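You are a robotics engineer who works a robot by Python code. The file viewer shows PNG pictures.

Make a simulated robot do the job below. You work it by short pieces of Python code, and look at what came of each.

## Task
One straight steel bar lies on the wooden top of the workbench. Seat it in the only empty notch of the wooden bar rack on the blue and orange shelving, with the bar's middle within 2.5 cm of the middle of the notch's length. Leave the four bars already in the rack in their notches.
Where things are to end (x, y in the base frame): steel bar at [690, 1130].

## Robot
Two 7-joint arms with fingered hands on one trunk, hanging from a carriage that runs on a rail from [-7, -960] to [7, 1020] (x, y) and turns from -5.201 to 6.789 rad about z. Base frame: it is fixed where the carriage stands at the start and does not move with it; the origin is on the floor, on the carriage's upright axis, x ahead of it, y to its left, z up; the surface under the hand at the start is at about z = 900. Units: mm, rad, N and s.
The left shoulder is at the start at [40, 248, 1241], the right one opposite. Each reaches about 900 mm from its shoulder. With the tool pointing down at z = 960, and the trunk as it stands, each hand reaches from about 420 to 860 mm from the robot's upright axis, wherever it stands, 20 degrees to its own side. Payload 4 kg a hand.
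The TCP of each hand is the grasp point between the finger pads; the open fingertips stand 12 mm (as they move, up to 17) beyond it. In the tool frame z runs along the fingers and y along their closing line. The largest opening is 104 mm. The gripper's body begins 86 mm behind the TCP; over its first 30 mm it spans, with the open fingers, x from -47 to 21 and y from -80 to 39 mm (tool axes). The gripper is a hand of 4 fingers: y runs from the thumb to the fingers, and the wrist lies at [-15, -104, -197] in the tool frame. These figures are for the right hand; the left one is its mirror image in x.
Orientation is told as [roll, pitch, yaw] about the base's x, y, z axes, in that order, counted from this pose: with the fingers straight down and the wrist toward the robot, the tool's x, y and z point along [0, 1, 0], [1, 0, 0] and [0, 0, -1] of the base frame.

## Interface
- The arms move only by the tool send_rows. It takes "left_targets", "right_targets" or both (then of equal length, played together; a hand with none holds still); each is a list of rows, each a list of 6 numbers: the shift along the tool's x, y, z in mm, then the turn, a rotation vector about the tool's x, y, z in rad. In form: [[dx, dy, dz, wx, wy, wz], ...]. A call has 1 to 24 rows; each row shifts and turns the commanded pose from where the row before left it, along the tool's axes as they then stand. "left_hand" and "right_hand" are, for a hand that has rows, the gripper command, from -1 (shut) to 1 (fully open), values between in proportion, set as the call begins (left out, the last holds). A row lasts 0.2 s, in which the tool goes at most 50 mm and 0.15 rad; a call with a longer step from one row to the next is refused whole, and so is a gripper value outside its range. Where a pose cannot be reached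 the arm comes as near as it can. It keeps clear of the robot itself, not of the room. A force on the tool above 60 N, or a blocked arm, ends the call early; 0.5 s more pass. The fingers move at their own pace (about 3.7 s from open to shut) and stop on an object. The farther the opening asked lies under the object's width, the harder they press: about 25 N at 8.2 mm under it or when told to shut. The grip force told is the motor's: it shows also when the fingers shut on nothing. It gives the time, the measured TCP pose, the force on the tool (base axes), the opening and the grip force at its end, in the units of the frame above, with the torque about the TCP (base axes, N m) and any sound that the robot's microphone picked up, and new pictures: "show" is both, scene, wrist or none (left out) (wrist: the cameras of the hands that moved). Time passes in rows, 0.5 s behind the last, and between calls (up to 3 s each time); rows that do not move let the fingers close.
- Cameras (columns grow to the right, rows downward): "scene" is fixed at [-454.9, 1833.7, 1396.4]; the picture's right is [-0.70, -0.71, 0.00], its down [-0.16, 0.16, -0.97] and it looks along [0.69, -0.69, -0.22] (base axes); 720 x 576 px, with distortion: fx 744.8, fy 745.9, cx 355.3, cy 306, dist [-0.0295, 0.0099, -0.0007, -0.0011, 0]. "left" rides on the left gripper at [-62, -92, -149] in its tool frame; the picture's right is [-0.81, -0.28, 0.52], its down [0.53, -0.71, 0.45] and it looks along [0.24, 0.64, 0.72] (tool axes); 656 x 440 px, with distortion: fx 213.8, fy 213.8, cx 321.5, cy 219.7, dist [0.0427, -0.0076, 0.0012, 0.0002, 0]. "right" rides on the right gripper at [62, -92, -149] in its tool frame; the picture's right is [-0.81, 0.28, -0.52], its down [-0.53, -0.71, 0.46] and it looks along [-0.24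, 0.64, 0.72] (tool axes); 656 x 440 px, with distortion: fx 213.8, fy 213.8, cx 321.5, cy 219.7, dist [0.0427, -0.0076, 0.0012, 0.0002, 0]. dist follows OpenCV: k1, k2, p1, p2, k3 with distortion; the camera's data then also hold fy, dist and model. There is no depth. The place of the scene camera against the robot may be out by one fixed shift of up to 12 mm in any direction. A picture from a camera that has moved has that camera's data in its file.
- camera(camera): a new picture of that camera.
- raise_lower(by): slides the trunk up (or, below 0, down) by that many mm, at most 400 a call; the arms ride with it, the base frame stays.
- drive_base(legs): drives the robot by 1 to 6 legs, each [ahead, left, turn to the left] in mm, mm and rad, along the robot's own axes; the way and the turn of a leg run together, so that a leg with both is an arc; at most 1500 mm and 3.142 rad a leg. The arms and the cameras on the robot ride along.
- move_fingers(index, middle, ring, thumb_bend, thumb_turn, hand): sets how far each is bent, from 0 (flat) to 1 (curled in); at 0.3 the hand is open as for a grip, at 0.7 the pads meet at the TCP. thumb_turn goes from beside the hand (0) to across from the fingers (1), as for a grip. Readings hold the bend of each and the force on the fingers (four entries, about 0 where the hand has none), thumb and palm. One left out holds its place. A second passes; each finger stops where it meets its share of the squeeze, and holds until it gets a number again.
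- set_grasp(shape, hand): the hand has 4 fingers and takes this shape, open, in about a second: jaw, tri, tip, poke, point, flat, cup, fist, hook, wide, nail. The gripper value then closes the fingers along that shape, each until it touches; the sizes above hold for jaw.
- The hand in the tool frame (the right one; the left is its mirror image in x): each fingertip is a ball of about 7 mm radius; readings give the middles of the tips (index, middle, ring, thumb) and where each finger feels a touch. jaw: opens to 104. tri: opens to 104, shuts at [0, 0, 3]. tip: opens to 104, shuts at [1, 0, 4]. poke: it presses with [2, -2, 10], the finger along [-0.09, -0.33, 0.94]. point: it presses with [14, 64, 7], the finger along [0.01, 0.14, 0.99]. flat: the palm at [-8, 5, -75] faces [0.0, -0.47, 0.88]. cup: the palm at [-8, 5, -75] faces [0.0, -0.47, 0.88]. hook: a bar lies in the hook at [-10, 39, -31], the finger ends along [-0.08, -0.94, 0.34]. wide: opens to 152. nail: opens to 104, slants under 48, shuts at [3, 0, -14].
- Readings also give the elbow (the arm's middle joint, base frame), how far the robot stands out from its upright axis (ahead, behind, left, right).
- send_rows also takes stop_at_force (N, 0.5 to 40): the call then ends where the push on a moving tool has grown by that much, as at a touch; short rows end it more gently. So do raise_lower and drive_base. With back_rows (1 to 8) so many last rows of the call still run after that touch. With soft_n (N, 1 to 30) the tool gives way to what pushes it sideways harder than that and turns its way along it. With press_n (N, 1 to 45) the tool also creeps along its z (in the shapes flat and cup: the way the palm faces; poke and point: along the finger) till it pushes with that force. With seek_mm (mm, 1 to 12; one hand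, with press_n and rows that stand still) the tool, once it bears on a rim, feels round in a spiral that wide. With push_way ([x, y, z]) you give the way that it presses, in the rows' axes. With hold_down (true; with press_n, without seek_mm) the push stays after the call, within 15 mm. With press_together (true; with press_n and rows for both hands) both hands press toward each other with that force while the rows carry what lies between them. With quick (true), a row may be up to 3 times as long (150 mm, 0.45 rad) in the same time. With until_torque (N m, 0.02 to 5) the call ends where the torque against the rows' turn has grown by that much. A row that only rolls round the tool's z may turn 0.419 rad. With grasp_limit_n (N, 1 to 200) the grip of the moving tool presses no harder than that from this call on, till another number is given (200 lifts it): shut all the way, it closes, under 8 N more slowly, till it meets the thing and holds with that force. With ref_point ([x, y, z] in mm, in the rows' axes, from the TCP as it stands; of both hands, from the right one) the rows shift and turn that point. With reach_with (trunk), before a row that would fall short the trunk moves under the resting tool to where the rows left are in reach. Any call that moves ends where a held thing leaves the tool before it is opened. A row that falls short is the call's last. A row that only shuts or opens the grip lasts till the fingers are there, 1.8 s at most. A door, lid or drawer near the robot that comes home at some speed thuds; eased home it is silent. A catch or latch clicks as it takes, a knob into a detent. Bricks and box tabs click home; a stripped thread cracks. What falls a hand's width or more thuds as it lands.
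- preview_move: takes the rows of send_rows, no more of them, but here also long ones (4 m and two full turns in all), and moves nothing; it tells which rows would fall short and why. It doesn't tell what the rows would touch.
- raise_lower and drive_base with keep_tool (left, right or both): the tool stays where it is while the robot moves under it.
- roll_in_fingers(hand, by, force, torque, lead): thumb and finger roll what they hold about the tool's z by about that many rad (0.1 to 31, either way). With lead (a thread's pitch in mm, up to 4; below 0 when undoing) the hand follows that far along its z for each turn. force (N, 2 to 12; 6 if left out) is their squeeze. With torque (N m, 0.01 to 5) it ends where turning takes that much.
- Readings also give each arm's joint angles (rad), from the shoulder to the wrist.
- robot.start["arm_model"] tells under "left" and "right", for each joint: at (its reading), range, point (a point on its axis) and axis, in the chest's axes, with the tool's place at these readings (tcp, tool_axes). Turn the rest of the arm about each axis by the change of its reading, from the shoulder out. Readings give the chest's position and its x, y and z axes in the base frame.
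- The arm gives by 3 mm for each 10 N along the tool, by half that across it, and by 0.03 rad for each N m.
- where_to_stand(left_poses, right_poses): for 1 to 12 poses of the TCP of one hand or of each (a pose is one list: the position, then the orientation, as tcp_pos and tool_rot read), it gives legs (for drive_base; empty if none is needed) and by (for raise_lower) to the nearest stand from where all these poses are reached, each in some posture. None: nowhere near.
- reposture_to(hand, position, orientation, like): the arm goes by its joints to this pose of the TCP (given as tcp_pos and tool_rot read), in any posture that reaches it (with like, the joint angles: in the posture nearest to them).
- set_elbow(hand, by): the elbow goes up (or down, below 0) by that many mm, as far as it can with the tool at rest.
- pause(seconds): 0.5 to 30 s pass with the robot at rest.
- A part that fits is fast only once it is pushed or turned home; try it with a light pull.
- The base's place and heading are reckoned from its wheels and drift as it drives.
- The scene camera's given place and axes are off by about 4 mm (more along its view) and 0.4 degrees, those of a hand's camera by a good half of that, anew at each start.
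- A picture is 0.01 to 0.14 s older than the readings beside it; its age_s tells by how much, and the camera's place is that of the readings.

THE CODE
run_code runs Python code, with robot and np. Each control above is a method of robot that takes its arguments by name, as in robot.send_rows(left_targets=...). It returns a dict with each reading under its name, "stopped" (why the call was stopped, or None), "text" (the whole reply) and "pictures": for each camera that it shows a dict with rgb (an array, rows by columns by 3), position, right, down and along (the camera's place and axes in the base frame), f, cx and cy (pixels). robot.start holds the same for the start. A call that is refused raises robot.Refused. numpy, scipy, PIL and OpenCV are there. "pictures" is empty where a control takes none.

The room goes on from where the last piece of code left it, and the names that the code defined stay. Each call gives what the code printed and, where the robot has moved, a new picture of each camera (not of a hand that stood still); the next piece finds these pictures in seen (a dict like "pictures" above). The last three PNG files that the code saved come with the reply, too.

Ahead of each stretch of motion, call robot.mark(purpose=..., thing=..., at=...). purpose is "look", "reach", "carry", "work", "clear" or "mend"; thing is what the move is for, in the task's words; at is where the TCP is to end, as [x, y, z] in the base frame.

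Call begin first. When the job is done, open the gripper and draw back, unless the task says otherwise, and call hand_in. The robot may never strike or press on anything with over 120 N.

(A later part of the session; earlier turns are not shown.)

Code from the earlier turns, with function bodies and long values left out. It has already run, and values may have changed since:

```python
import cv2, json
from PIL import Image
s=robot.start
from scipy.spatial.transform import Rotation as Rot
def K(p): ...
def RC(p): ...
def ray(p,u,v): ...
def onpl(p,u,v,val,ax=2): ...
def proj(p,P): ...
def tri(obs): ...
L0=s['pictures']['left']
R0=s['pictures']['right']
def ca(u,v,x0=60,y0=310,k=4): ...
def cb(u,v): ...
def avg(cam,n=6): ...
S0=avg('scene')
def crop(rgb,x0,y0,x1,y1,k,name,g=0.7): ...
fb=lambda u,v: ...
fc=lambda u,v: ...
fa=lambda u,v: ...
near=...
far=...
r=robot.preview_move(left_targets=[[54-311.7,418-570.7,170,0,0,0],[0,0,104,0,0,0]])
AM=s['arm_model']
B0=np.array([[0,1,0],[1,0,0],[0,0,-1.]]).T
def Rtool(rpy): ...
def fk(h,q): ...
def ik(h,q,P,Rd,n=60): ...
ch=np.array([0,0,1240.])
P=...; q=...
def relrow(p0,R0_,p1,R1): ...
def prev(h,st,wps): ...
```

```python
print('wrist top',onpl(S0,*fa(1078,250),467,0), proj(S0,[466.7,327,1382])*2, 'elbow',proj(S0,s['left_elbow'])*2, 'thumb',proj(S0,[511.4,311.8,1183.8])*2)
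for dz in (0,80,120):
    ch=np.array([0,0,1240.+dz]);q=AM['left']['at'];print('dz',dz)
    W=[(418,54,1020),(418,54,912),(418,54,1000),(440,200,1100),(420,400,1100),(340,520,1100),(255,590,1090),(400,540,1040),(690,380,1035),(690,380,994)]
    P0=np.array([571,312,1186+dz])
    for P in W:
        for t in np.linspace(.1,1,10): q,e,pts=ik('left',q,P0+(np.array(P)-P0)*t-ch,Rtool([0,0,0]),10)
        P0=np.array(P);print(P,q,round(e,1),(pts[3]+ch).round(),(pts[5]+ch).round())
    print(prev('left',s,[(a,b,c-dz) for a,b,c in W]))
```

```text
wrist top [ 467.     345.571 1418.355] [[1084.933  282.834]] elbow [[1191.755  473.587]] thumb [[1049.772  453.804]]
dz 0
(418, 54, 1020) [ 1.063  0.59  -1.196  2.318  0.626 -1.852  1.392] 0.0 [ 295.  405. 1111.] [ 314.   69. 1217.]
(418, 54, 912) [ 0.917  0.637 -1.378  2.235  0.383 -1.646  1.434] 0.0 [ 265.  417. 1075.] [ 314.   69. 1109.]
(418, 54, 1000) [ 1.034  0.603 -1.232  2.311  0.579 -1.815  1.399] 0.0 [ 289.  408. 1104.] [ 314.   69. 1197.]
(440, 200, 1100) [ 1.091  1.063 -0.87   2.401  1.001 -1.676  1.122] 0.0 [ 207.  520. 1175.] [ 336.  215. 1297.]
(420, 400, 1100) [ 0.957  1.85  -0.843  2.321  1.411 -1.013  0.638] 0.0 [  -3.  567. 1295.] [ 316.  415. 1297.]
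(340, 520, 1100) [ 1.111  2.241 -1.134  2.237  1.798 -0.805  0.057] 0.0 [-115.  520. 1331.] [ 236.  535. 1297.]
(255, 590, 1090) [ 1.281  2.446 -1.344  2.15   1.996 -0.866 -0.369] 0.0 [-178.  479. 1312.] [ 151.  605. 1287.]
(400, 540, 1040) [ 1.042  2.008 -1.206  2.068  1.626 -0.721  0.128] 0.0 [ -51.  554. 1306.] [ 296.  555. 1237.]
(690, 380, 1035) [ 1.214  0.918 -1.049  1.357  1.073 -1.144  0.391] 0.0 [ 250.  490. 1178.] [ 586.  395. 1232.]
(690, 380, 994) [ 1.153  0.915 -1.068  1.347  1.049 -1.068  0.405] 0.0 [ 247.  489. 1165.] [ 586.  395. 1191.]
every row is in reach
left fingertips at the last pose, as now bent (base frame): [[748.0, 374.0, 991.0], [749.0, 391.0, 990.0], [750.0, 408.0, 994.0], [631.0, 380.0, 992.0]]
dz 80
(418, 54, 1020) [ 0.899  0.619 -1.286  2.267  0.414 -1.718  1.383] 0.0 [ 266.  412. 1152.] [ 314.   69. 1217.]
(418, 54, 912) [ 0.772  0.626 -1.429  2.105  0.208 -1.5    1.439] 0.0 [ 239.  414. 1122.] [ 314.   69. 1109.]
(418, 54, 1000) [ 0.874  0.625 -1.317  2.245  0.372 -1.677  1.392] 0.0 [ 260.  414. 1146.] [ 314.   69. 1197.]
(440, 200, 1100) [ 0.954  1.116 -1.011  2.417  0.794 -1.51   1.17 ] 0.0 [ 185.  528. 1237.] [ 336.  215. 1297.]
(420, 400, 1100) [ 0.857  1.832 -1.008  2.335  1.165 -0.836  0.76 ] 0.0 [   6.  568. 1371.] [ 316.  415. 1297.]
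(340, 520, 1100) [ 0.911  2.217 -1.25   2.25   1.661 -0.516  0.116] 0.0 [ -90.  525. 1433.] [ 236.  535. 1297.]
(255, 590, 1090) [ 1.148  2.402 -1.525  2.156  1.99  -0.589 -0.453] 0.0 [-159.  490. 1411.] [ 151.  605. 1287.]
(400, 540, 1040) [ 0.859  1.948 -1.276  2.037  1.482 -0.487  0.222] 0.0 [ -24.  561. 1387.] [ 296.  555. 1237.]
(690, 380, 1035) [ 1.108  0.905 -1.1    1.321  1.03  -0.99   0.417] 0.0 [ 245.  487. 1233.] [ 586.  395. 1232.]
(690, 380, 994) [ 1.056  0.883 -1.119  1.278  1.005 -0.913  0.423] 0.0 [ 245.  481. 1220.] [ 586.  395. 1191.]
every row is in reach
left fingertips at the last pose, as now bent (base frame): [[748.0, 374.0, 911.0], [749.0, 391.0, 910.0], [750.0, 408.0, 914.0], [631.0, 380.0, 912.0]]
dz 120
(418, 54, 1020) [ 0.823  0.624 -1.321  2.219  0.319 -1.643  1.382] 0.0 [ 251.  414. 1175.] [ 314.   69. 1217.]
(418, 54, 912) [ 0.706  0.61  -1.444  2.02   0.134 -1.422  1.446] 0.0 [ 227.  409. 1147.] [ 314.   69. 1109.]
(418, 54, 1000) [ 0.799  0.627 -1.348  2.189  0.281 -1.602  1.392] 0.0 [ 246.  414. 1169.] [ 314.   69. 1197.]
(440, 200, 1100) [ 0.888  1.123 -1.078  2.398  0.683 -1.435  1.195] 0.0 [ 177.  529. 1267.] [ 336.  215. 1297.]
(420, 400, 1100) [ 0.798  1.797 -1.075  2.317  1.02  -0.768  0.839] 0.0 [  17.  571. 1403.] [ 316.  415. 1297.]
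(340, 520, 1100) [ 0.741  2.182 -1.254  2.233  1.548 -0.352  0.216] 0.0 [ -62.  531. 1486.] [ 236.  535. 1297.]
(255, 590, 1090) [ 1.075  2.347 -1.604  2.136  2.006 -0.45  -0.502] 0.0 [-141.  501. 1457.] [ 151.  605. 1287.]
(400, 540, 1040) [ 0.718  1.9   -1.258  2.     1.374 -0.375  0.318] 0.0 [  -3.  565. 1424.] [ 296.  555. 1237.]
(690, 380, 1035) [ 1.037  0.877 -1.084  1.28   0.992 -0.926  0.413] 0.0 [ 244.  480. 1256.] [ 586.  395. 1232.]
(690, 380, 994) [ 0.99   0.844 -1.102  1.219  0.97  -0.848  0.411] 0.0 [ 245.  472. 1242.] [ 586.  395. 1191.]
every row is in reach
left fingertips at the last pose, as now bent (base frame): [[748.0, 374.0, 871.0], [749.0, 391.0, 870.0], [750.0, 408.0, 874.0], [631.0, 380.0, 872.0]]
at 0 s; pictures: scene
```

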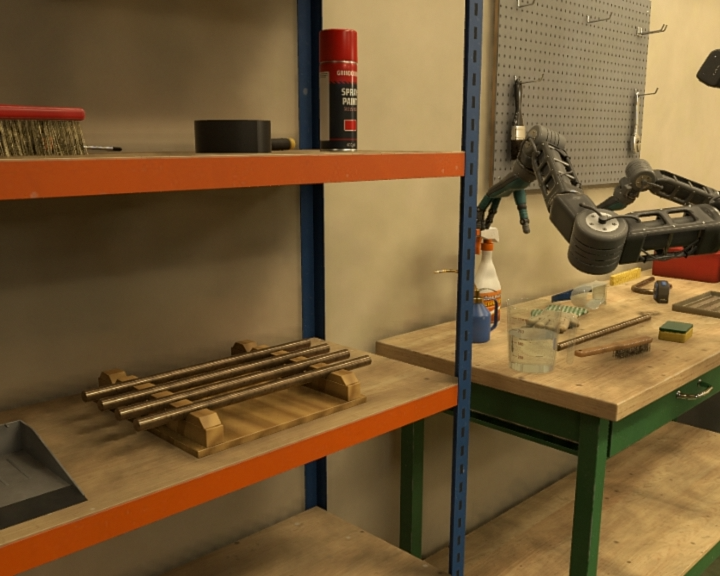

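```python
from scipy.interpolate import CubicSpline, PchipInterpolator
def path(h,st,wps,n=None,vmax=45,p0=None):
    W=np.array([np.r_[st[h+'_tcp_pos'],st[h+'_tool_rot']] if p0 is None else p0]+[list(w) for w in wps],float)
    d=np.r_[0,np.cumsum(np.linalg.norm(np.diff(W[:,:3],axis=0),axis=1)+100*np.linalg.norm(np.diff(W[:,3:],axis=0),axis=1)+1e-6)]
    f=PchipInterpolator(d,W);u=np.linspace(0,d[-1],600);X=f(u)
    a=np.r_[0,np.cumsum(np.maximum(np.linalg.norm(np.diff(X[:,:3],axis=0),axis=1),330*np.linalg.norm(np.diff(X[:,3:],axis=0),axis=1))+1e-9)]
    if n is None: n=min(24,int(np.ceil(a[-1]/vmax))+2)
    k=np.arange(n);v=np.minimum(1,np.minimum((k+1)/3,(n-k)/3));sv=np.r_[0,np.cumsum(v)]/v.sum()*a[-1]
    P=f(np.interp(sv,a,u))
    return [relrow(P[i,:3],Rtool(P[i,3:]),P[i+1,:3],Rtool(P[i+1,3:])) for i in range(n)]
def show(r,h='left'):
    print('stopped',r['stopped'])
    for k,v in r.items():
        if k not in('text','pictures','stopped') and not k.startswith('right_' if h=='left' else 'left_'): print(' ',k,v)
print('toolbox',onpl(S0,*fa(1305,550),900),onpl(S0,*fa(1438,563),900))
robot.mark(purpose='reach',thing='steel bar',at=[417,55,1010])
st=robot.drive_base(legs=[[-0.6,-120,0]]);print(st['stopped'],st['robot x, y, heading'],st['left_tcp_pos'],st['right_tcp_pos'])
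lr=path('left',st,[(450,75,1075,0,0,-0.03),(417,55,1010,0,0,-0.037)],n=10)
rr=path('right',st,[(490,-400,1190,0,0,0)],n=10)
pv=robot.preview_move(left_targets=lr,right_targets=rr)['text'];print(pv)
if pv.startswith('every') and st['stopped'] is None:
    st=robot.send_rows(left_targets=lr,right_targets=rr,left_hand=-0.15);show(st);print(st['right_tcp_pos'],st['right_elbow'])
```

```text
toolbox [ 674.467 -811.858  900.   ] [ 455.148 -858.098  900.   ]
None [0.7, -120.3, -0.006] [570.3, 191.2, 1185.6] [595.8, -340.7, 1101.2]
every row is in reach
left fingertips at the last pose, as now bent (base frame): [[475.0, 45.0, 1007.0], [477.0, 62.0, 1006.0], [478.0, 79.0, 1010.0], [358.0, 56.0, 1009.0]]
right fingertips at the last pose, as now bent (base frame): [[548.0, -394.0, 1186.0], [549.0, -411.0, 1185.0], [549.0, -428.0, 1189.0], [431.0, -400.0, 1187.0]]
stopped None
  time_s 4.3
  left_tcp_pos [417.6, 52.1, 1010.8]
  left_tool_rot [0.0, 0.001, -0.035]
  left_ft_force [0.3, -0.5, 0.4]
  left_ft_torque [-0.01, 0.02, -0.01]
  left_grip_width 42.9
  left_grip_force 0.0
  left_shape jaw
  left_bend [0.53, 0.53, 0.53, 0.54, 1.0]
  left_finger forces [0.0, 0.1, 0.0, 0.0, 0.1, 0.0]
  left_fingertips [[-5.3, 28.6, 4.5], [10.8, 29.2, 4.7], [26.6, 30.6, -0.3], [0.9, -29.4, 2.8]]
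  left_joint angles [0.901, 1.056, -1.012, 2.47, 0.73, -1.562, 1.201]
  left_elbow [190.9, 395.6, 1141.4]
  left joints allow a turn about the tool's z of [4.189, -1.571]
  right joints allow a turn about the tool's z of [5.585, -0.524]
  trunk travel left (down, up) [-363.0, 400.0]
  robot x, y, heading [0.7, -120.7, -0.006]
  stands out [569.0, 94.0, 592.0, 616.0]
  chest position [-1.7, -121.1, 1241.8]
  chest axes [[1.0, -0.0023, 0.0], [0.0023, 1.0, 0.0002], [0.0, -0.0002, 1.0]]
[491.0, -400.5, 1187.9] [188.4, -659.6, 1227.4]
at 4 s; pictures: scene, right, left
```

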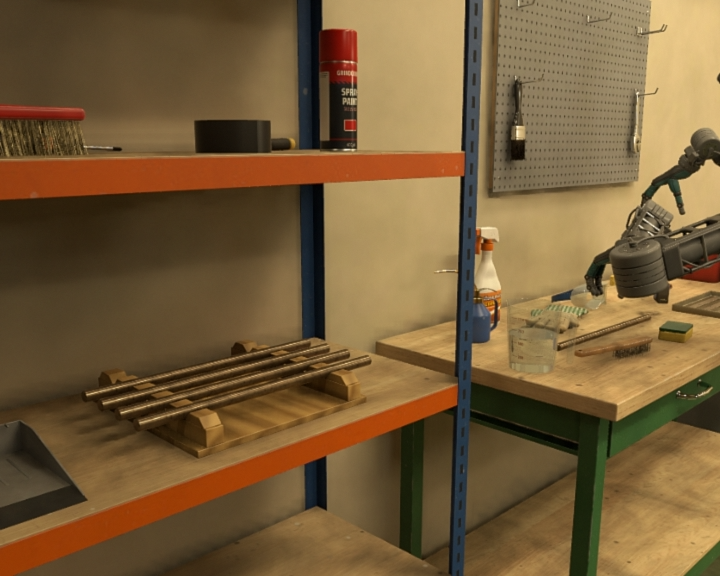

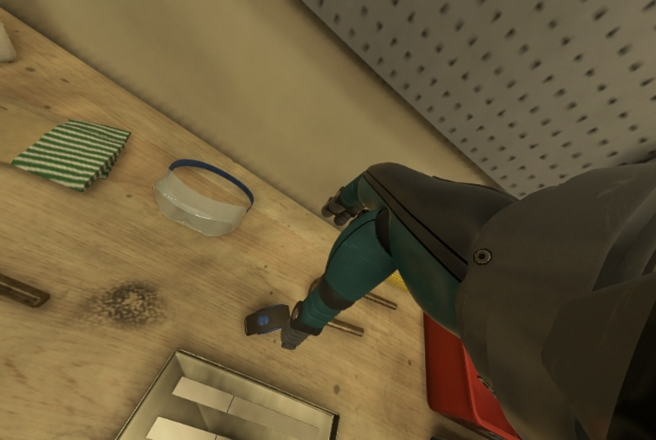

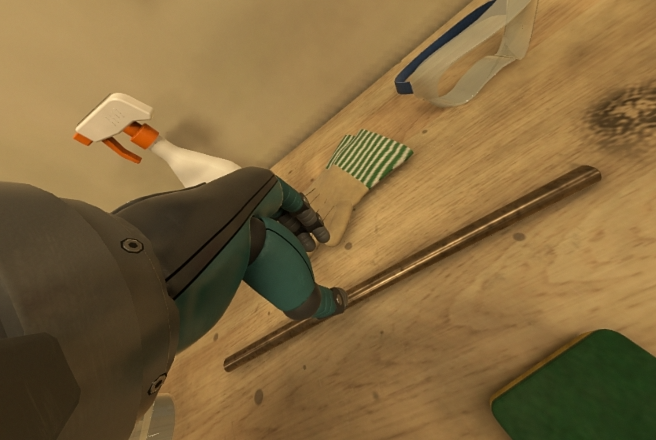

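```python
L1=avg('left',4);R1=avg('right',4);S1=seen['scene']
def tile(items,name,g=0.7):
    ims=[cv2.resize(rgb[y0:y0+h,x0:x0+w],None,fx=k,fy=k,interpolation=cv2.INTER_CUBIC) for rgb,x0,y0,w,h,k in items]
    im=np.hstack(ims);Image.fromarray((255*(im/255.)**g).astype(np.uint8)).save(name)
tile([(L1['rgb'],205,330,60,60,10),(L1['rgb'],555,145,60,60,10)],'a.png')
tile([(R1['rgb'],0,265,60,60,10),(L0['rgb'],465,380,60,60,10)],'b.png')
crop(L1['rgb'],0,0,656,440,2,'c.png')
```

```text
at 4 s; pictures: a.png, b.png, c.png
```

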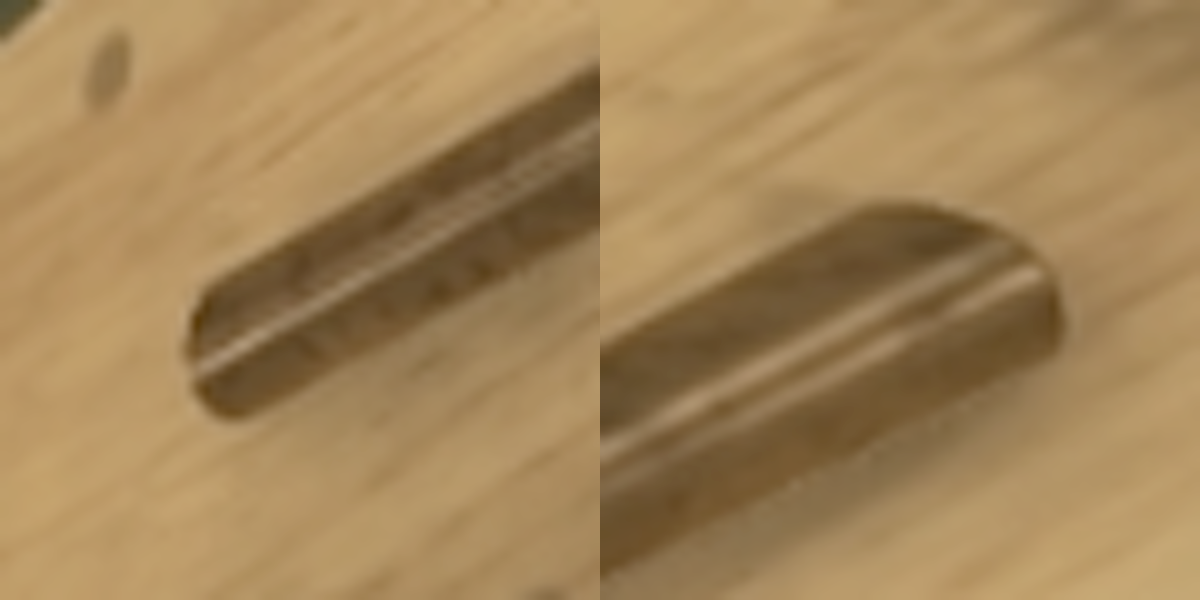

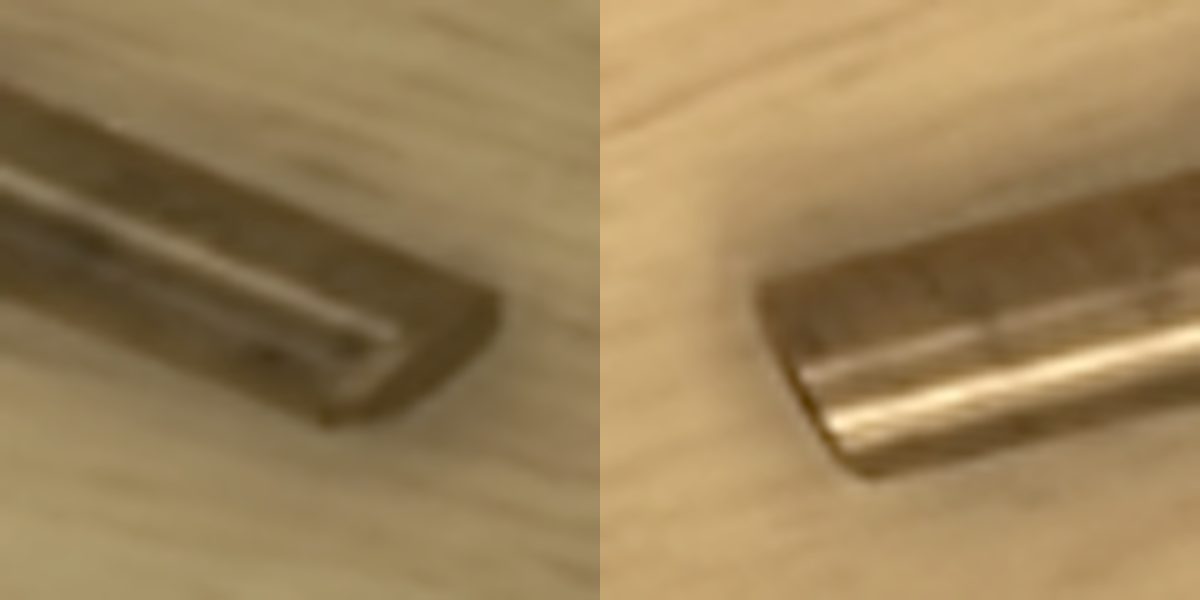

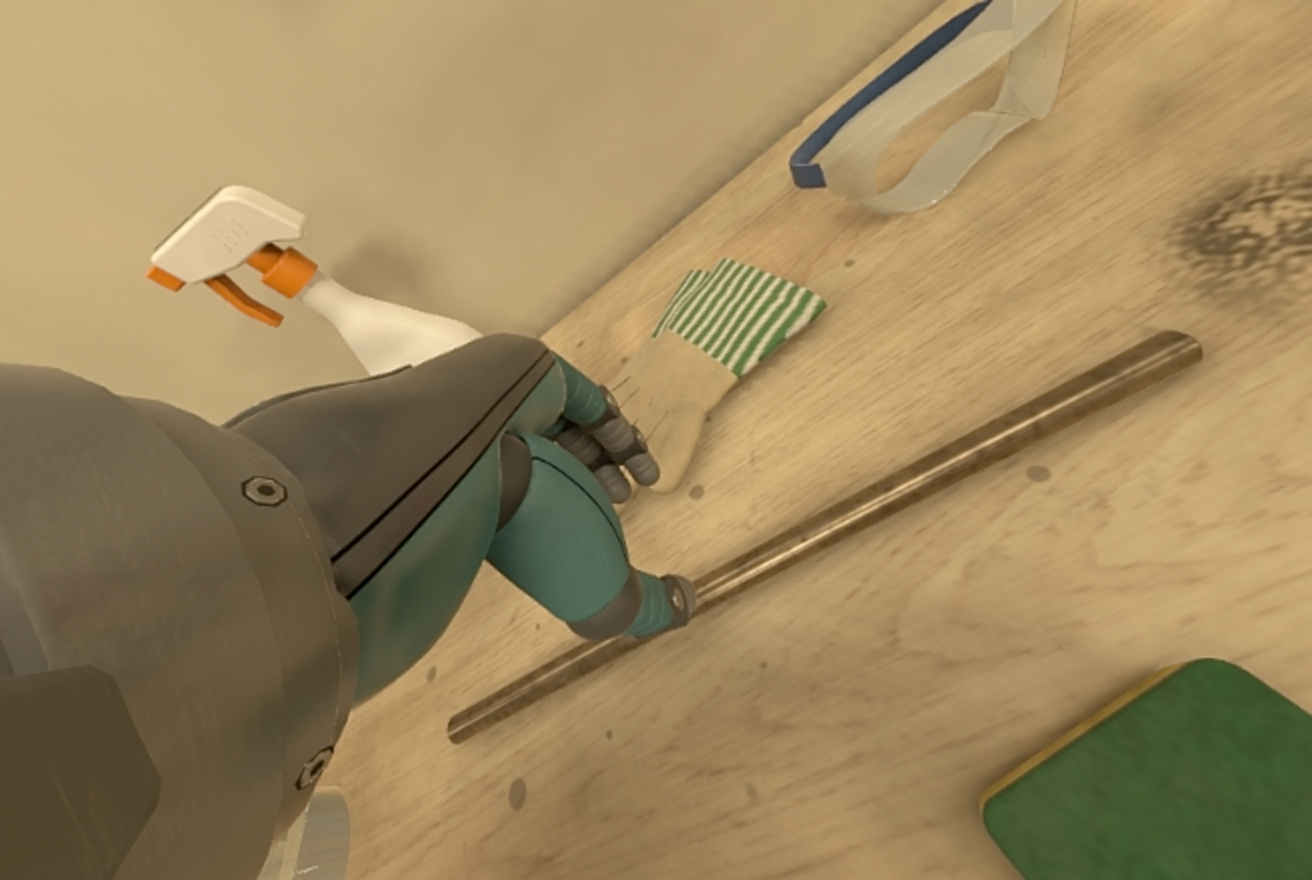

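```python
eL1=[ca(215,282,205,330,10),ca(250,417,205,330,10)];eR1=[ca(862-600,207,555,145,10),ca(1055-600,352,555,145,10)]
eRr=[ca(492,290,0,265,10),ca(335,428,0,265,10)];eL0=[ca(760-600,283,465,380,10),ca(875-600,480,465,380,10)]
m=lambda e:tuple(np.mean(e,0))
print(tri([(L1,*m(eL1)),(L0,*m(eL0))]));print(tri([(L1,*m(eR1)),(R1,*m(eRr))]))
print('knot',tri([(L1,*ca(108,72,205,330,10)),(L0,*ca(152,381,400,300,5))]))
A=onpl(L1,*m(eL1),909);B=onpl(L1,*m(eR1),909);print(A,B,(A+B)/2,np.linalg.norm(A-B),np.arctan2(-(A-B)[0],(A-B)[1]))
print(onpl(L0,*m(eL0),909),onpl(R1,*m(eRr),909))
def linedist(p,uv,A,B):
    d=ray(p,*uv);n=np.cross(d,B-A);n/=np.linalg.norm(n);return n@(A-p['position'])
print([linedist(L1,e,A,B) for e in eL1+eR1])
Rt=Rtool(st['left_tool_rot']);print(proj(L1,np.array(st['left_tcp_pos'])+np.array(st['left_fingertips'])@Rt.T)*2+.5)
```

```text
(array([424.244, 282.808, 910.823]), [array([ 0.483, -1.365]), array([0.36 , 1.742])])
(array([ 410.766, -178.657,  909.263]), [array([-1.238, -0.414]), array([-0.479,  0.74 ])])
knot (array([478.962, 323.908, 900.046]), [array([ 0.331, -0.849]), array([0.076, 1.037])])
[423.639 285.889 909.   ] [ 410.042 -178.992  909.   ] [416.84   53.449 909.   ] 465.08011078133137 -0.029239673770176423
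[425.477 282.234 909.   ] [ 411.554 -178.285  909.   ]
[np.float64(9.020131626877427), np.float64(-8.813260752637664), np.float64(9.237745024325795), np.float64(-8.908310346340313)]
[[645.593 467.703]
 [618.665 484.031]
 [586.571 494.344]
 [671.927 587.156]]
at 4 s; pictures: none, as the robot has not moved
```

```python
robot.mark(purpose='reach',thing='steel bar',at=[417,50,912])
st=robot.send_rows(left_targets=path('left',st,[(417,50,920,0,-0.045,-0.029)],n=6))
print(st['stopped'],st['left_tcp_pos'],st['left_elbow'],st['left_ft_force'])
if st['stopped'] is None:
    st=robot.send_rows(left_targets=path('left',st,[(417,50,910.5,0,-0.045,-0.029)],n=5),stop_at_force=2.5);show(st)
```

```text
None [416.0, 50.0, 919.4] [169.0, 394.7, 1111.0] [0.1, -0.3, -0.5]
stopped stopped in row 5 (left hand): the force on the tool changed by as much as was asked; the commanded pose now lies on the row's line, as far along as the tool got
  time_s 7.4
  left_tcp_pos [417.8, 49.7, 914.0]
  left_tool_rot [0.005, -0.045, -0.03]
  left_ft_force [-0.4, -0.2, -0.6]
  left_ft_torque [0.01, 0.03, 0.01]
  left_grip_width 42.9
  left_grip_force 0.1
  left_shape jaw
  left_bend [0.53, 0.53, 0.53, 0.54, 1.0]
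  left_finger forces [0.1, 0.1, 0.0, 0.1, 0.3, 0.0]
  left_fingertips [[-5.3, 28.6, 4.5], [10.8, 29.2, 4.7], [26.6, 30.6, -0.3], [0.9, -29.4, 2.8]]
  left_touch [None, None, None, [-4.2, -34.5, 11.4]]
  left_joint angles [0.698, 1.051, -1.161, 2.398, 0.37, -1.384, 1.269]
  left_elbow [170.7, 394.5, 1106.3]
  left joints allow a turn about the tool's z of [4.363, -0.698]
  trunk travel left (down, up) [-363.0, 400.0]
  robot x, y, heading [0.7, -120.7, -0.006]
  stands out [569.0, 94.0, 588.0, 616.0]
  chest position [-1.8, -121.2, 1242.6]
  chest axes [[1.0, -0.0023, 0.0001], [0.0023, 1.0, 0.0], [-0.0001, 0.0, 1.0]]
  stopped in row 5 (left hand) the force on the tool changed by as much as was asked; the commanded pose now lies on the row's line, as far along as the tool got
at 7 s; pictures: scene, left
```

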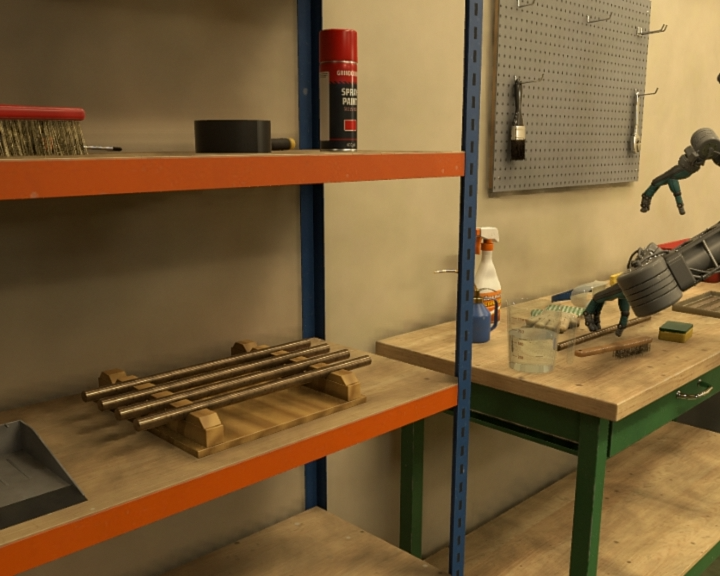

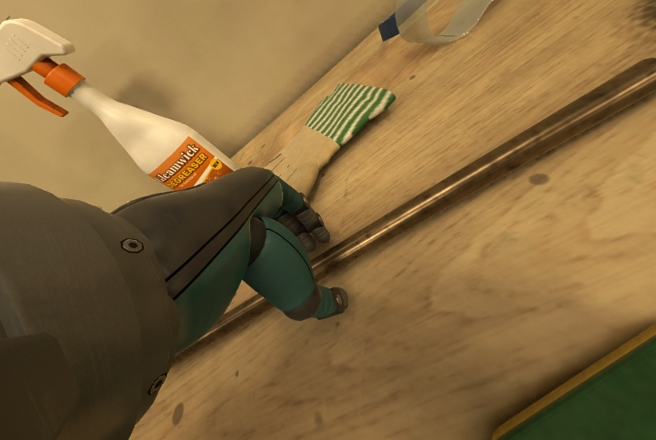

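```python
rows=path('left',st,[(417.3,50,911.8,0,-0.012,-0.029)],n=4)+[[0]*6]*4
st=robot.send_rows(left_targets=rows,left_hand=-1);show(st)
```

```text
stopped None
  time_s 9.4
  left_tcp_pos [416.6, 51.8, 911.6]
  left_tool_rot [0.002, -0.014, -0.028]
  left_ft_force [-0.7, -0.6, 1.4]
  left_mean force [-0.24, -0.22, 4.06]
  left_ft_torque [0.02, -0.03, -0.04]
  left_grip_width 15.3
  left_grip_force 24.8
  left_shape jaw
  left_bend [0.65, 0.66, 0.65, 0.64, 1.0]
  left_finger forces [15.0, 3.6, 3.7, 0.1, 22.8, 0.0]
  left_fingertips [[-7.0, 13.0, 4.0], [11.0, 13.9, 2.6], [27.0, 13.7, -0.5], [-0.2, -14.2, 2.3]]
  left_touch [[-7.0, 9.1, 4.6], [10.7, 8.9, 2.4], [26.6, 9.0, 1.0], [-1.4, -9.9, 3.3]]
  left_joint angles [0.705, 1.047, -1.15, 2.386, 0.415, -1.389, 1.253]
  left_elbow [169.5, 393.4, 1108.6]
  left joints allow a turn about the tool's z of [4.189, -0.698]
  trunk travel left (down, up) [-363.0, 400.0]
  robot x, y, heading [0.7, -120.7, -0.006]
  stands out [569.0, 94.0, 588.0, 616.0]
  chest position [-1.9, -121.0, 1242.6]
  chest axes [[1.0, -0.0022, 0.0], [0.0022, 1.0, 0.0001], [0.0, -0.0001, 1.0]]
at 9 s; pictures: scene, left
```

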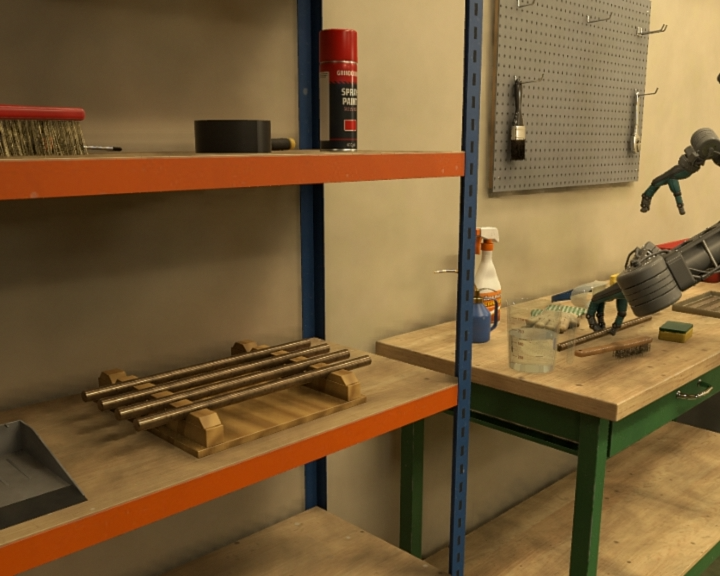

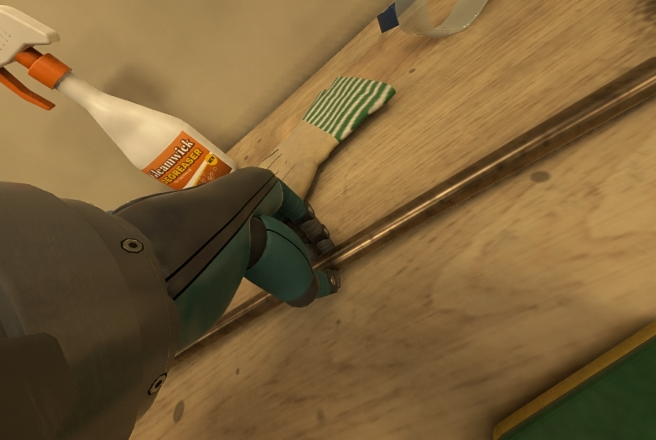

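```python
L2=seen['left'];st2=st
robot.mark(purpose='carry',thing='steel bar',at=[420,52,955])
st=robot.send_rows(left_targets=path('left',st,[(420,52,955,0,-0.012,-0.029)],n=6));show(st)
```

```text
stopped None
  time_s 10.9
  left_tcp_pos [420.5, 51.9, 954.8]
  left_tool_rot [0.002, -0.014, -0.026]
  left_ft_force [-0.3, -0.3, -10.3]
  left_ft_torque [0.04, 0.03, 0.01]
  left_grip_width 13.1
  left_grip_force 25.1
  left_shape jaw
  left_bend [0.65, 0.66, 0.68, 0.64, 1.0]
  left_finger forces [14.7, 3.7, 1.0, 0.0, 19.0, 0.0]
  left_fingertips [[-5.8, 13.7, 3.5], [10.7, 13.8, 3.2], [26.5, 10.8, -0.6], [0.0, -13.7, 1.9]]
  left_touch [[-6.6, 8.5, 3.4], [10.9, 8.8, 5.1], [25.6, 7.2, 3.2], [-0.6, -8.7, 3.2]]
  left_joint angles [0.77, 1.047, -1.079, 2.428, 0.534, -1.47, 1.222]
  left_elbow [181.1, 393.3, 1119.9]
  left joints allow a turn about the tool's z of [4.189, -1.571]
  trunk travel left (down, up) [-363.0, 400.0]
  robot x, y, heading [0.7, -120.7, -0.006]
  stands out [568.0, 94.0, 589.0, 616.0]
  chest position [-1.1, -121.6, 1240.9]
  chest axes [[1.0, -0.0023, -0.0005], [0.0023, 1.0, -0.0002], [0.0005, 0.0002, 1.0]]
at 11 s; pictures: scene, left
```

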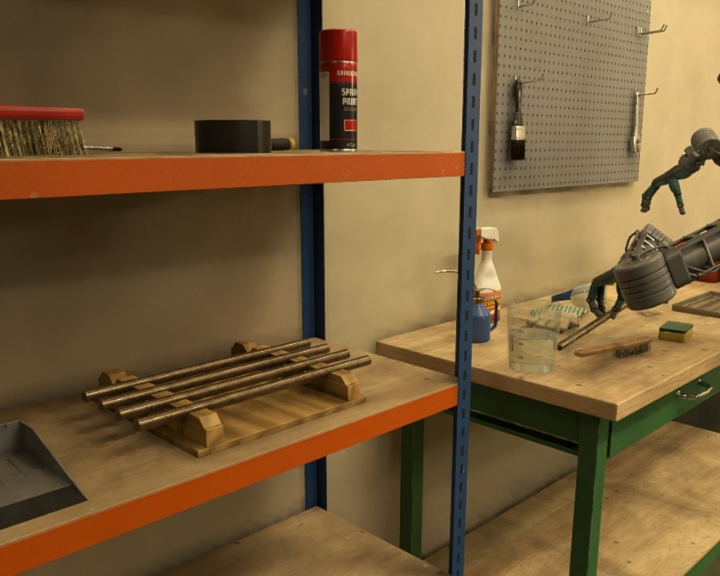

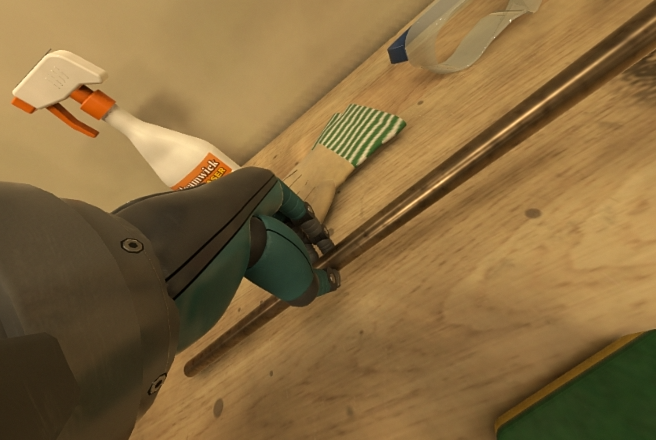

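```python
L3=seen['left'];S3=seen['scene'];st3=st
r=robot.camera(camera='left');print(r['text'])
tile([(L3['rgb'],170,330,60,60,10),(L3['rgb'],290,220,60,60,10)],'a.png')
crop(S3['rgb'],530,260,690,370,8,'b.png')
crop(L3['rgb'],0,0,656,440,2,'c.png')
```

```text
taken
at 11 s; pictures: a.png, b.png, c.png
```

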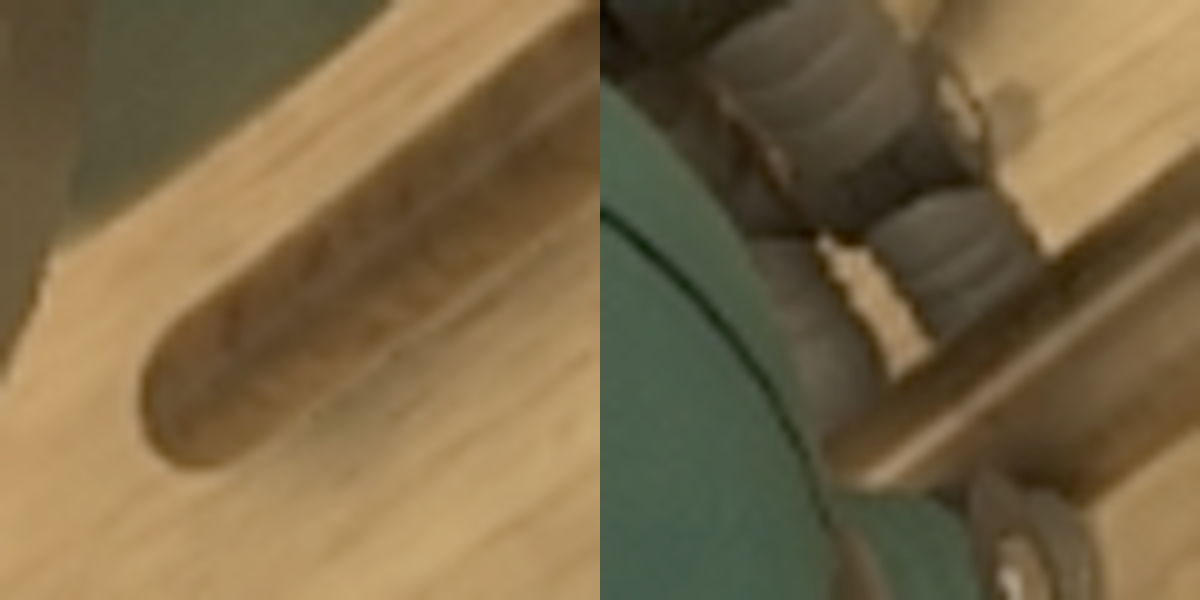

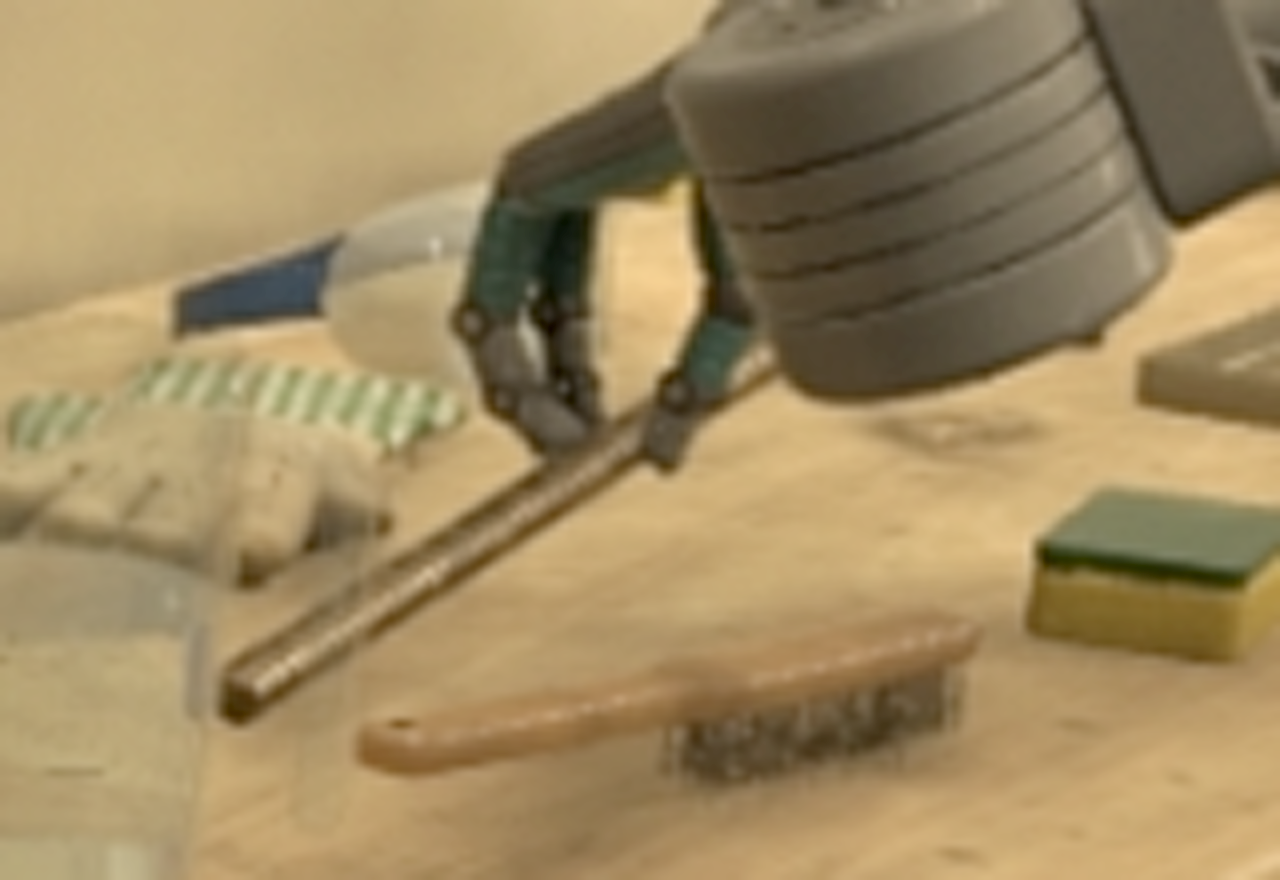

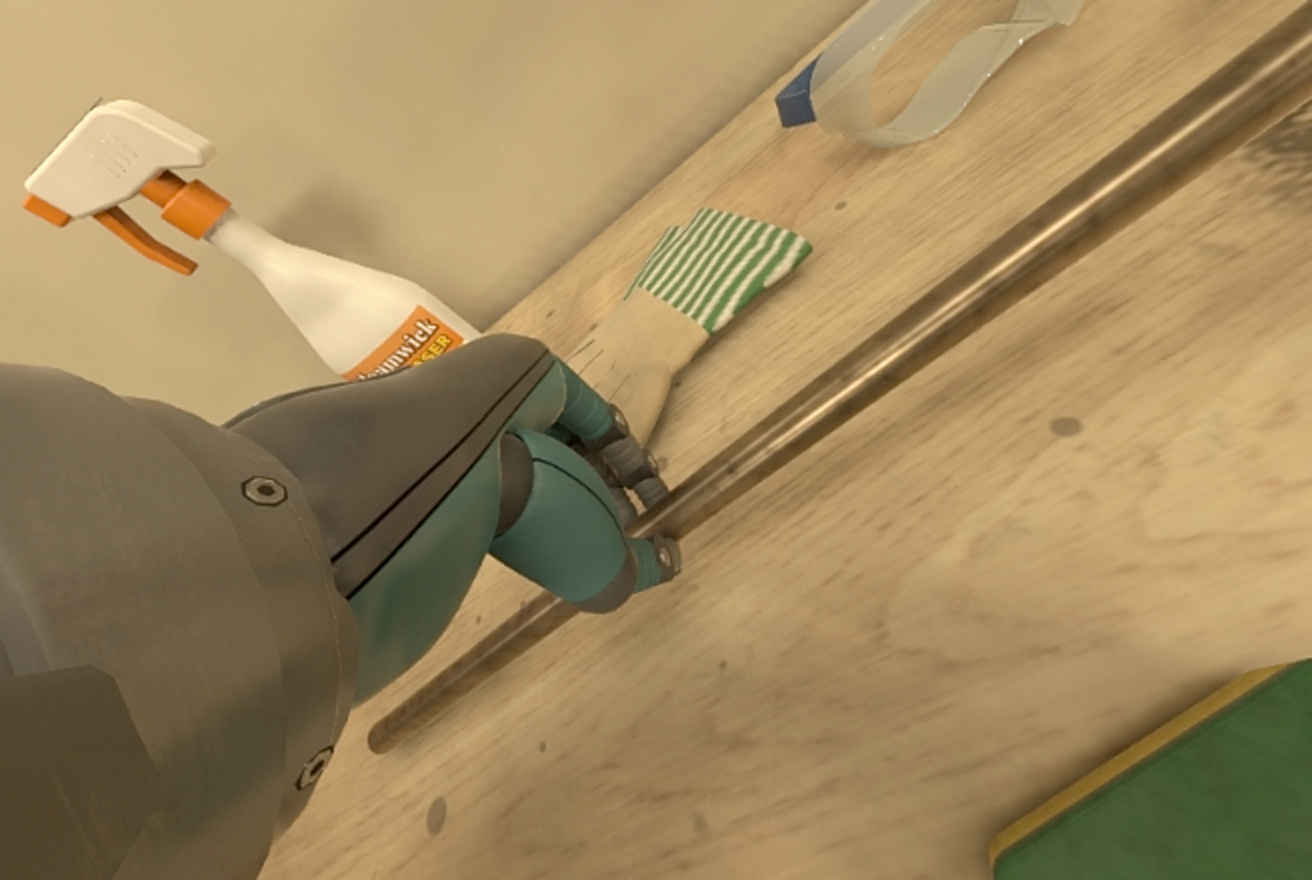

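```python
print(prev('left',st,[(420,50,932,-0.5,-0.012,-0.029),(440,52,1000,-0.43,0,-0.029),(450,100,1110,-0.43,0,0),(420,250,1110,-0.43,0,0),(340,370,1110,-0.43,0,0),(250,430,1110,-0.43,0,0)]))
robot.mark(purpose='mend',thing='steel bar',at=[420,50,932])
st=robot.move_fingers(hand='left',ring=0.55);show(st)
```

```text
every row is in reach
left fingertips at the last pose, as now bent (base frame): [[263.0, 424.0, 1107.0], [264.0, 439.0, 1100.0], [261.0, 456.0, 1097.0], [236.0, 429.0, 1106.0]]
stopped None
  time_s 12.1
  left_tcp_pos [420.8, 52.0, 955.0]
  left_tool_rot [-0.007, -0.013, -0.027]
  left_ft_force [0.2, -0.4, 0.2]
  left_mean force [0.28, -0.16, -2.48]
  left_ft_torque [0.0, -0.01, 0.02]
  left_grip_width 0.0
  left_grip_force 0.1
  left_shape fingers
  left_bend [0.71, 0.71, 0.55, 0.68, 1.0]
  left_finger forces [0.0, 0.0, 0.0, 0.0, 0.1, 0.0]
  left_fingertips [[-3.5, 7.6, 1.6], [9.8, 8.4, 0.3], [27.2, 27.0, 0.4], [-0.1, 0.3, -2.6]]
  left_joint angles [0.766, 1.052, -1.075, 2.428, 0.538, -1.461, 1.225]
  left_elbow [179.2, 393.2, 1119.0]
  trunk travel left (down, up) [-363.0, 400.0]
  robot x, y, heading [0.7, -120.7, -0.006]
  stands out [569.0, 94.0, 590.0, 616.0]
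  chest position [-0.6, -121.4, 1240.9]
  chest axes [[1.0, -0.0023, 0.0], [0.0023, 1.0, 0.0], [0.0, 0.0, 1.0]]
at 12 s; pictures: scene, left
```

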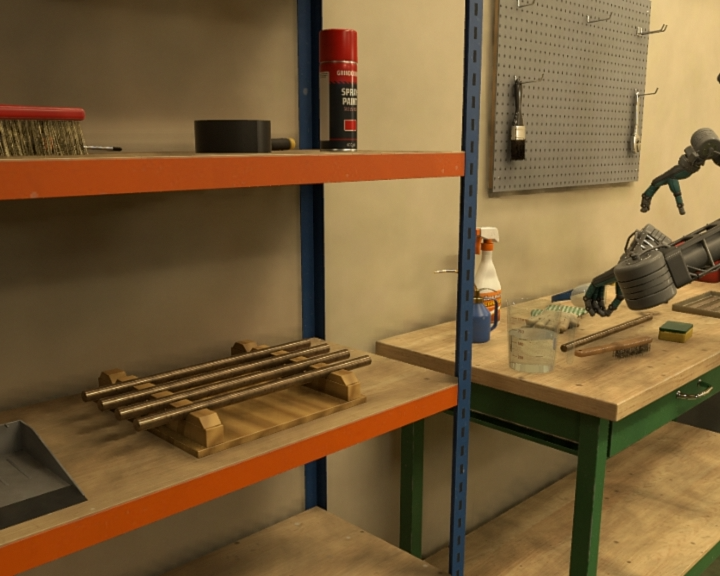

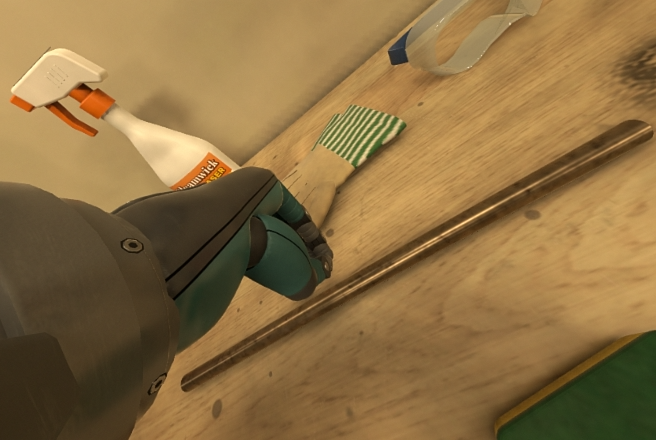

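```python
L4=avg('left',4);st4=st;R4=avg('right',3)
tile([(L4['rgb'],165,350,60,60,10),(L4['rgb'],596,105,60,60,10)],'a.png')
tile([(L2['rgb'],280,195,80,115,6),(L3['rgb'],280,195,80,115,6),(L4['rgb'],280,195,80,115,6)],'b.png')
tile([(R4['rgb'],0,200,140,160,5)],'c.png')
```

```text
at 13 s; pictures: a.png, b.png, c.png
```

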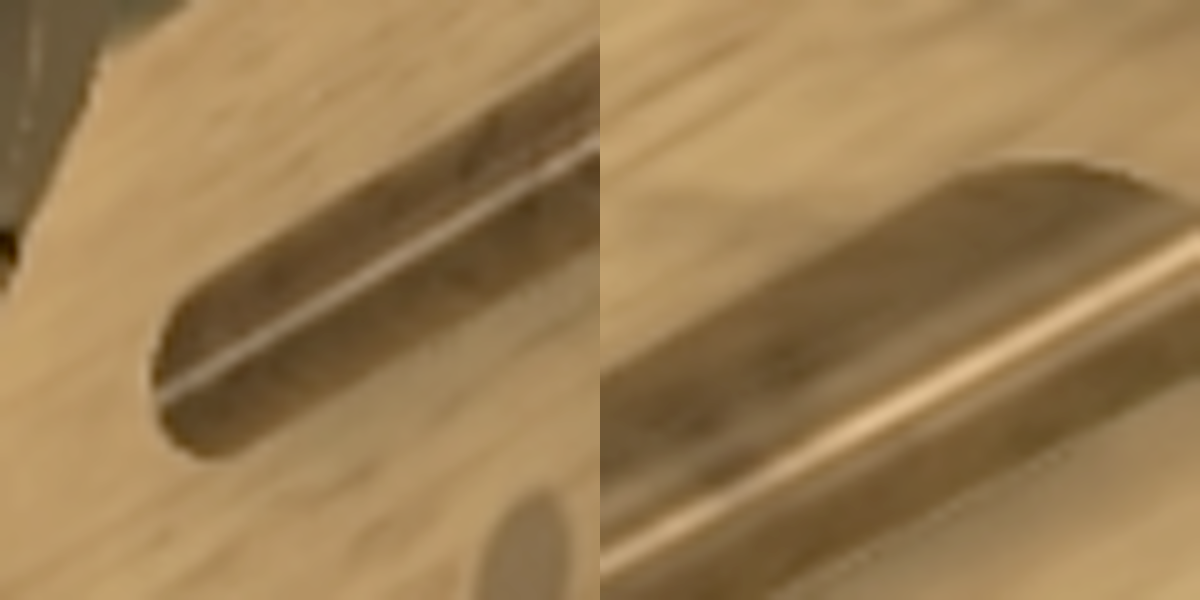

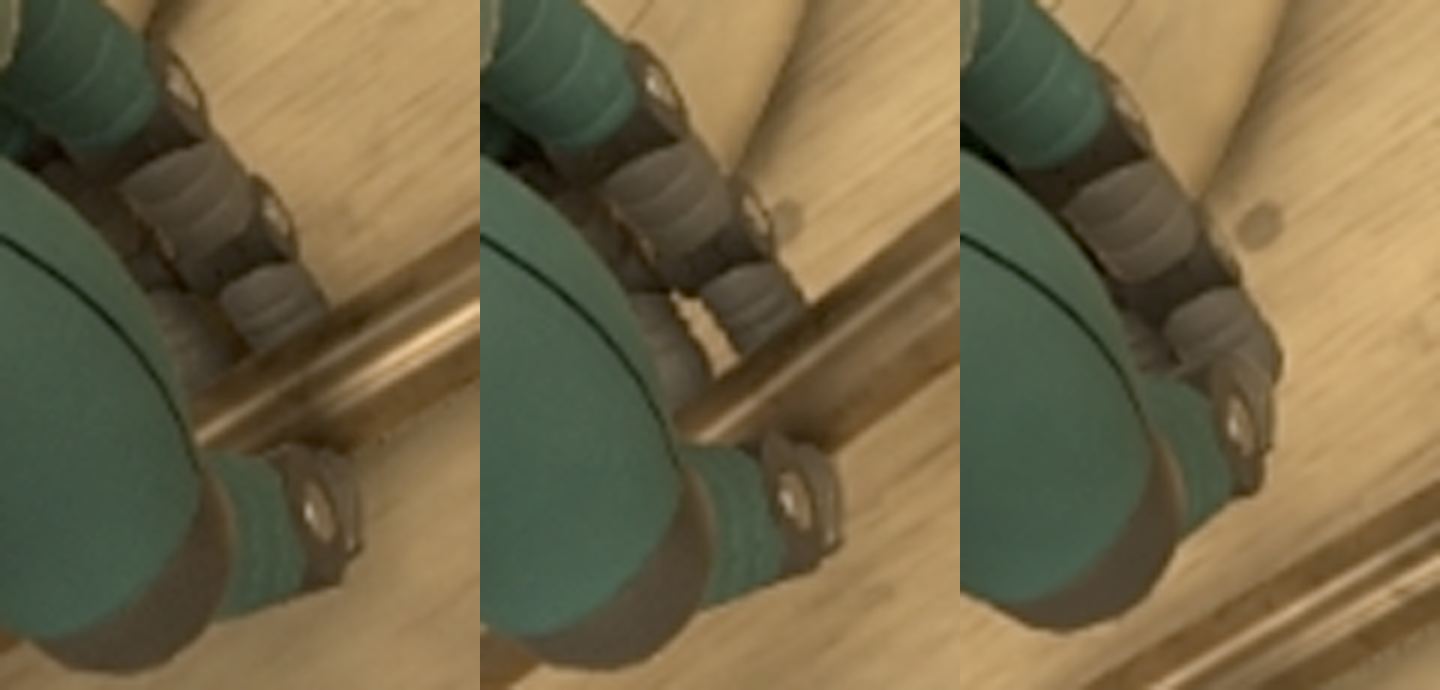

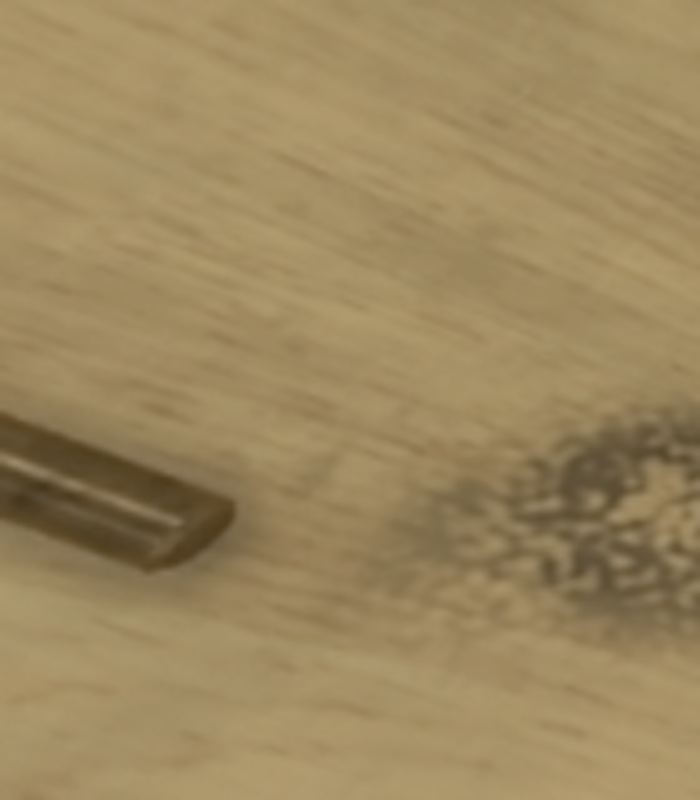

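```python
from scipy.ndimage import map_coordinates, gaussian_filter
from scipy.optimize import least_squares
def sil(p,A,B,ts,r=9):
    u=(B-A)/np.linalg.norm(B-A);o=p['position'];w=(o-A)-((o-A)@u)*u;d=np.linalg.norm(w);w/=d;n=np.cross(u,w)
    C=A+np.outer(ts,B-A);c=r/d;sn=np.sqrt(1-c*c)
    return proj(p,C+r*(c*w+sn*n)),proj(p,C+r*(c*w-sn*n))
def edges(p,A,B,ts,rng=5):
    g=gaussian_filter(np.log(p['rgb'].astype(float).mean(2)+10),0.7);out=[]
    e=sil(p,A,B,ts);e2=sil(p,A,B,ts+0.002)
    for sd in (0,1):
        for i in range(len(ts)):
            q=e[sd][i];t=e2[sd][i]-q;t/=np.linalg.norm(t);n=np.array([-t[1],t[0]])
            if n@(q-e[1-sd][i])<0:n=-n
            if not(8<q[0]<647 and 8<q[1]<431):continue
            ss=np.arange(-rng,rng+.01,.1)
            pr=np.mean([map_coordinates(g,(q+np.outer(ss,n)+k*t).T[::-1],order=3,prefilter=False) for k in(-2,-1,0,1,2)],0)
            j=np.argmax(np.gradient(pr));out.append((sd,q+ss[j]*n))
    return out
def drawcyl(p,A,B,im,k,col=(0,255,0),r=9):
    ts=np.linspace(0,1,40)
    for e in sil(p,A,B,ts,r): cv2.polylines(im,[((e+.5)*k*16).astype(np.int32)],False,col,1,cv2.LINE_AA,4)
    u=(B-A)/np.linalg.norm(B-A);a=np.cross(u,[0,0,1.]);a/=np.linalg.norm(a);b=np.cross(u,a);th=np.linspace(0,6.283,40)
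    for E in(A,B): cv2.polylines(im,[((proj(p,E+r*(np.outer(np.cos(th),a)+np.outer(np.sin(th),b)))+.5)*k*16).astype(np.int32)],False,col,1,cv2.LINE_AA,4)
def big(p,k=2,g=.7): return (255*(cv2.resize(p['rgb'],None,fx=k,fy=k,interpolation=cv2.INTER_CUBIC)/255.)**g).astype(np.uint8)
L5=avg('left',4);R5=avg('right',3)
print('change',np.abs(L5['rgb'].astype(int)-L4['rgb']).max(2).max(), robot.camera(camera='left').keys())
tile([(L5['rgb'],165,350,60,60,10),(L5['rgb'],596,105,60,60,10)],'a.png')
tile([(R5['rgb'],0,275,60,60,10)],'b.png')
```

```text
change 6 dict_keys(['stopped', 'text', 'taken', 'pictures'])
at 13 s; pictures: a.png, b.png
```

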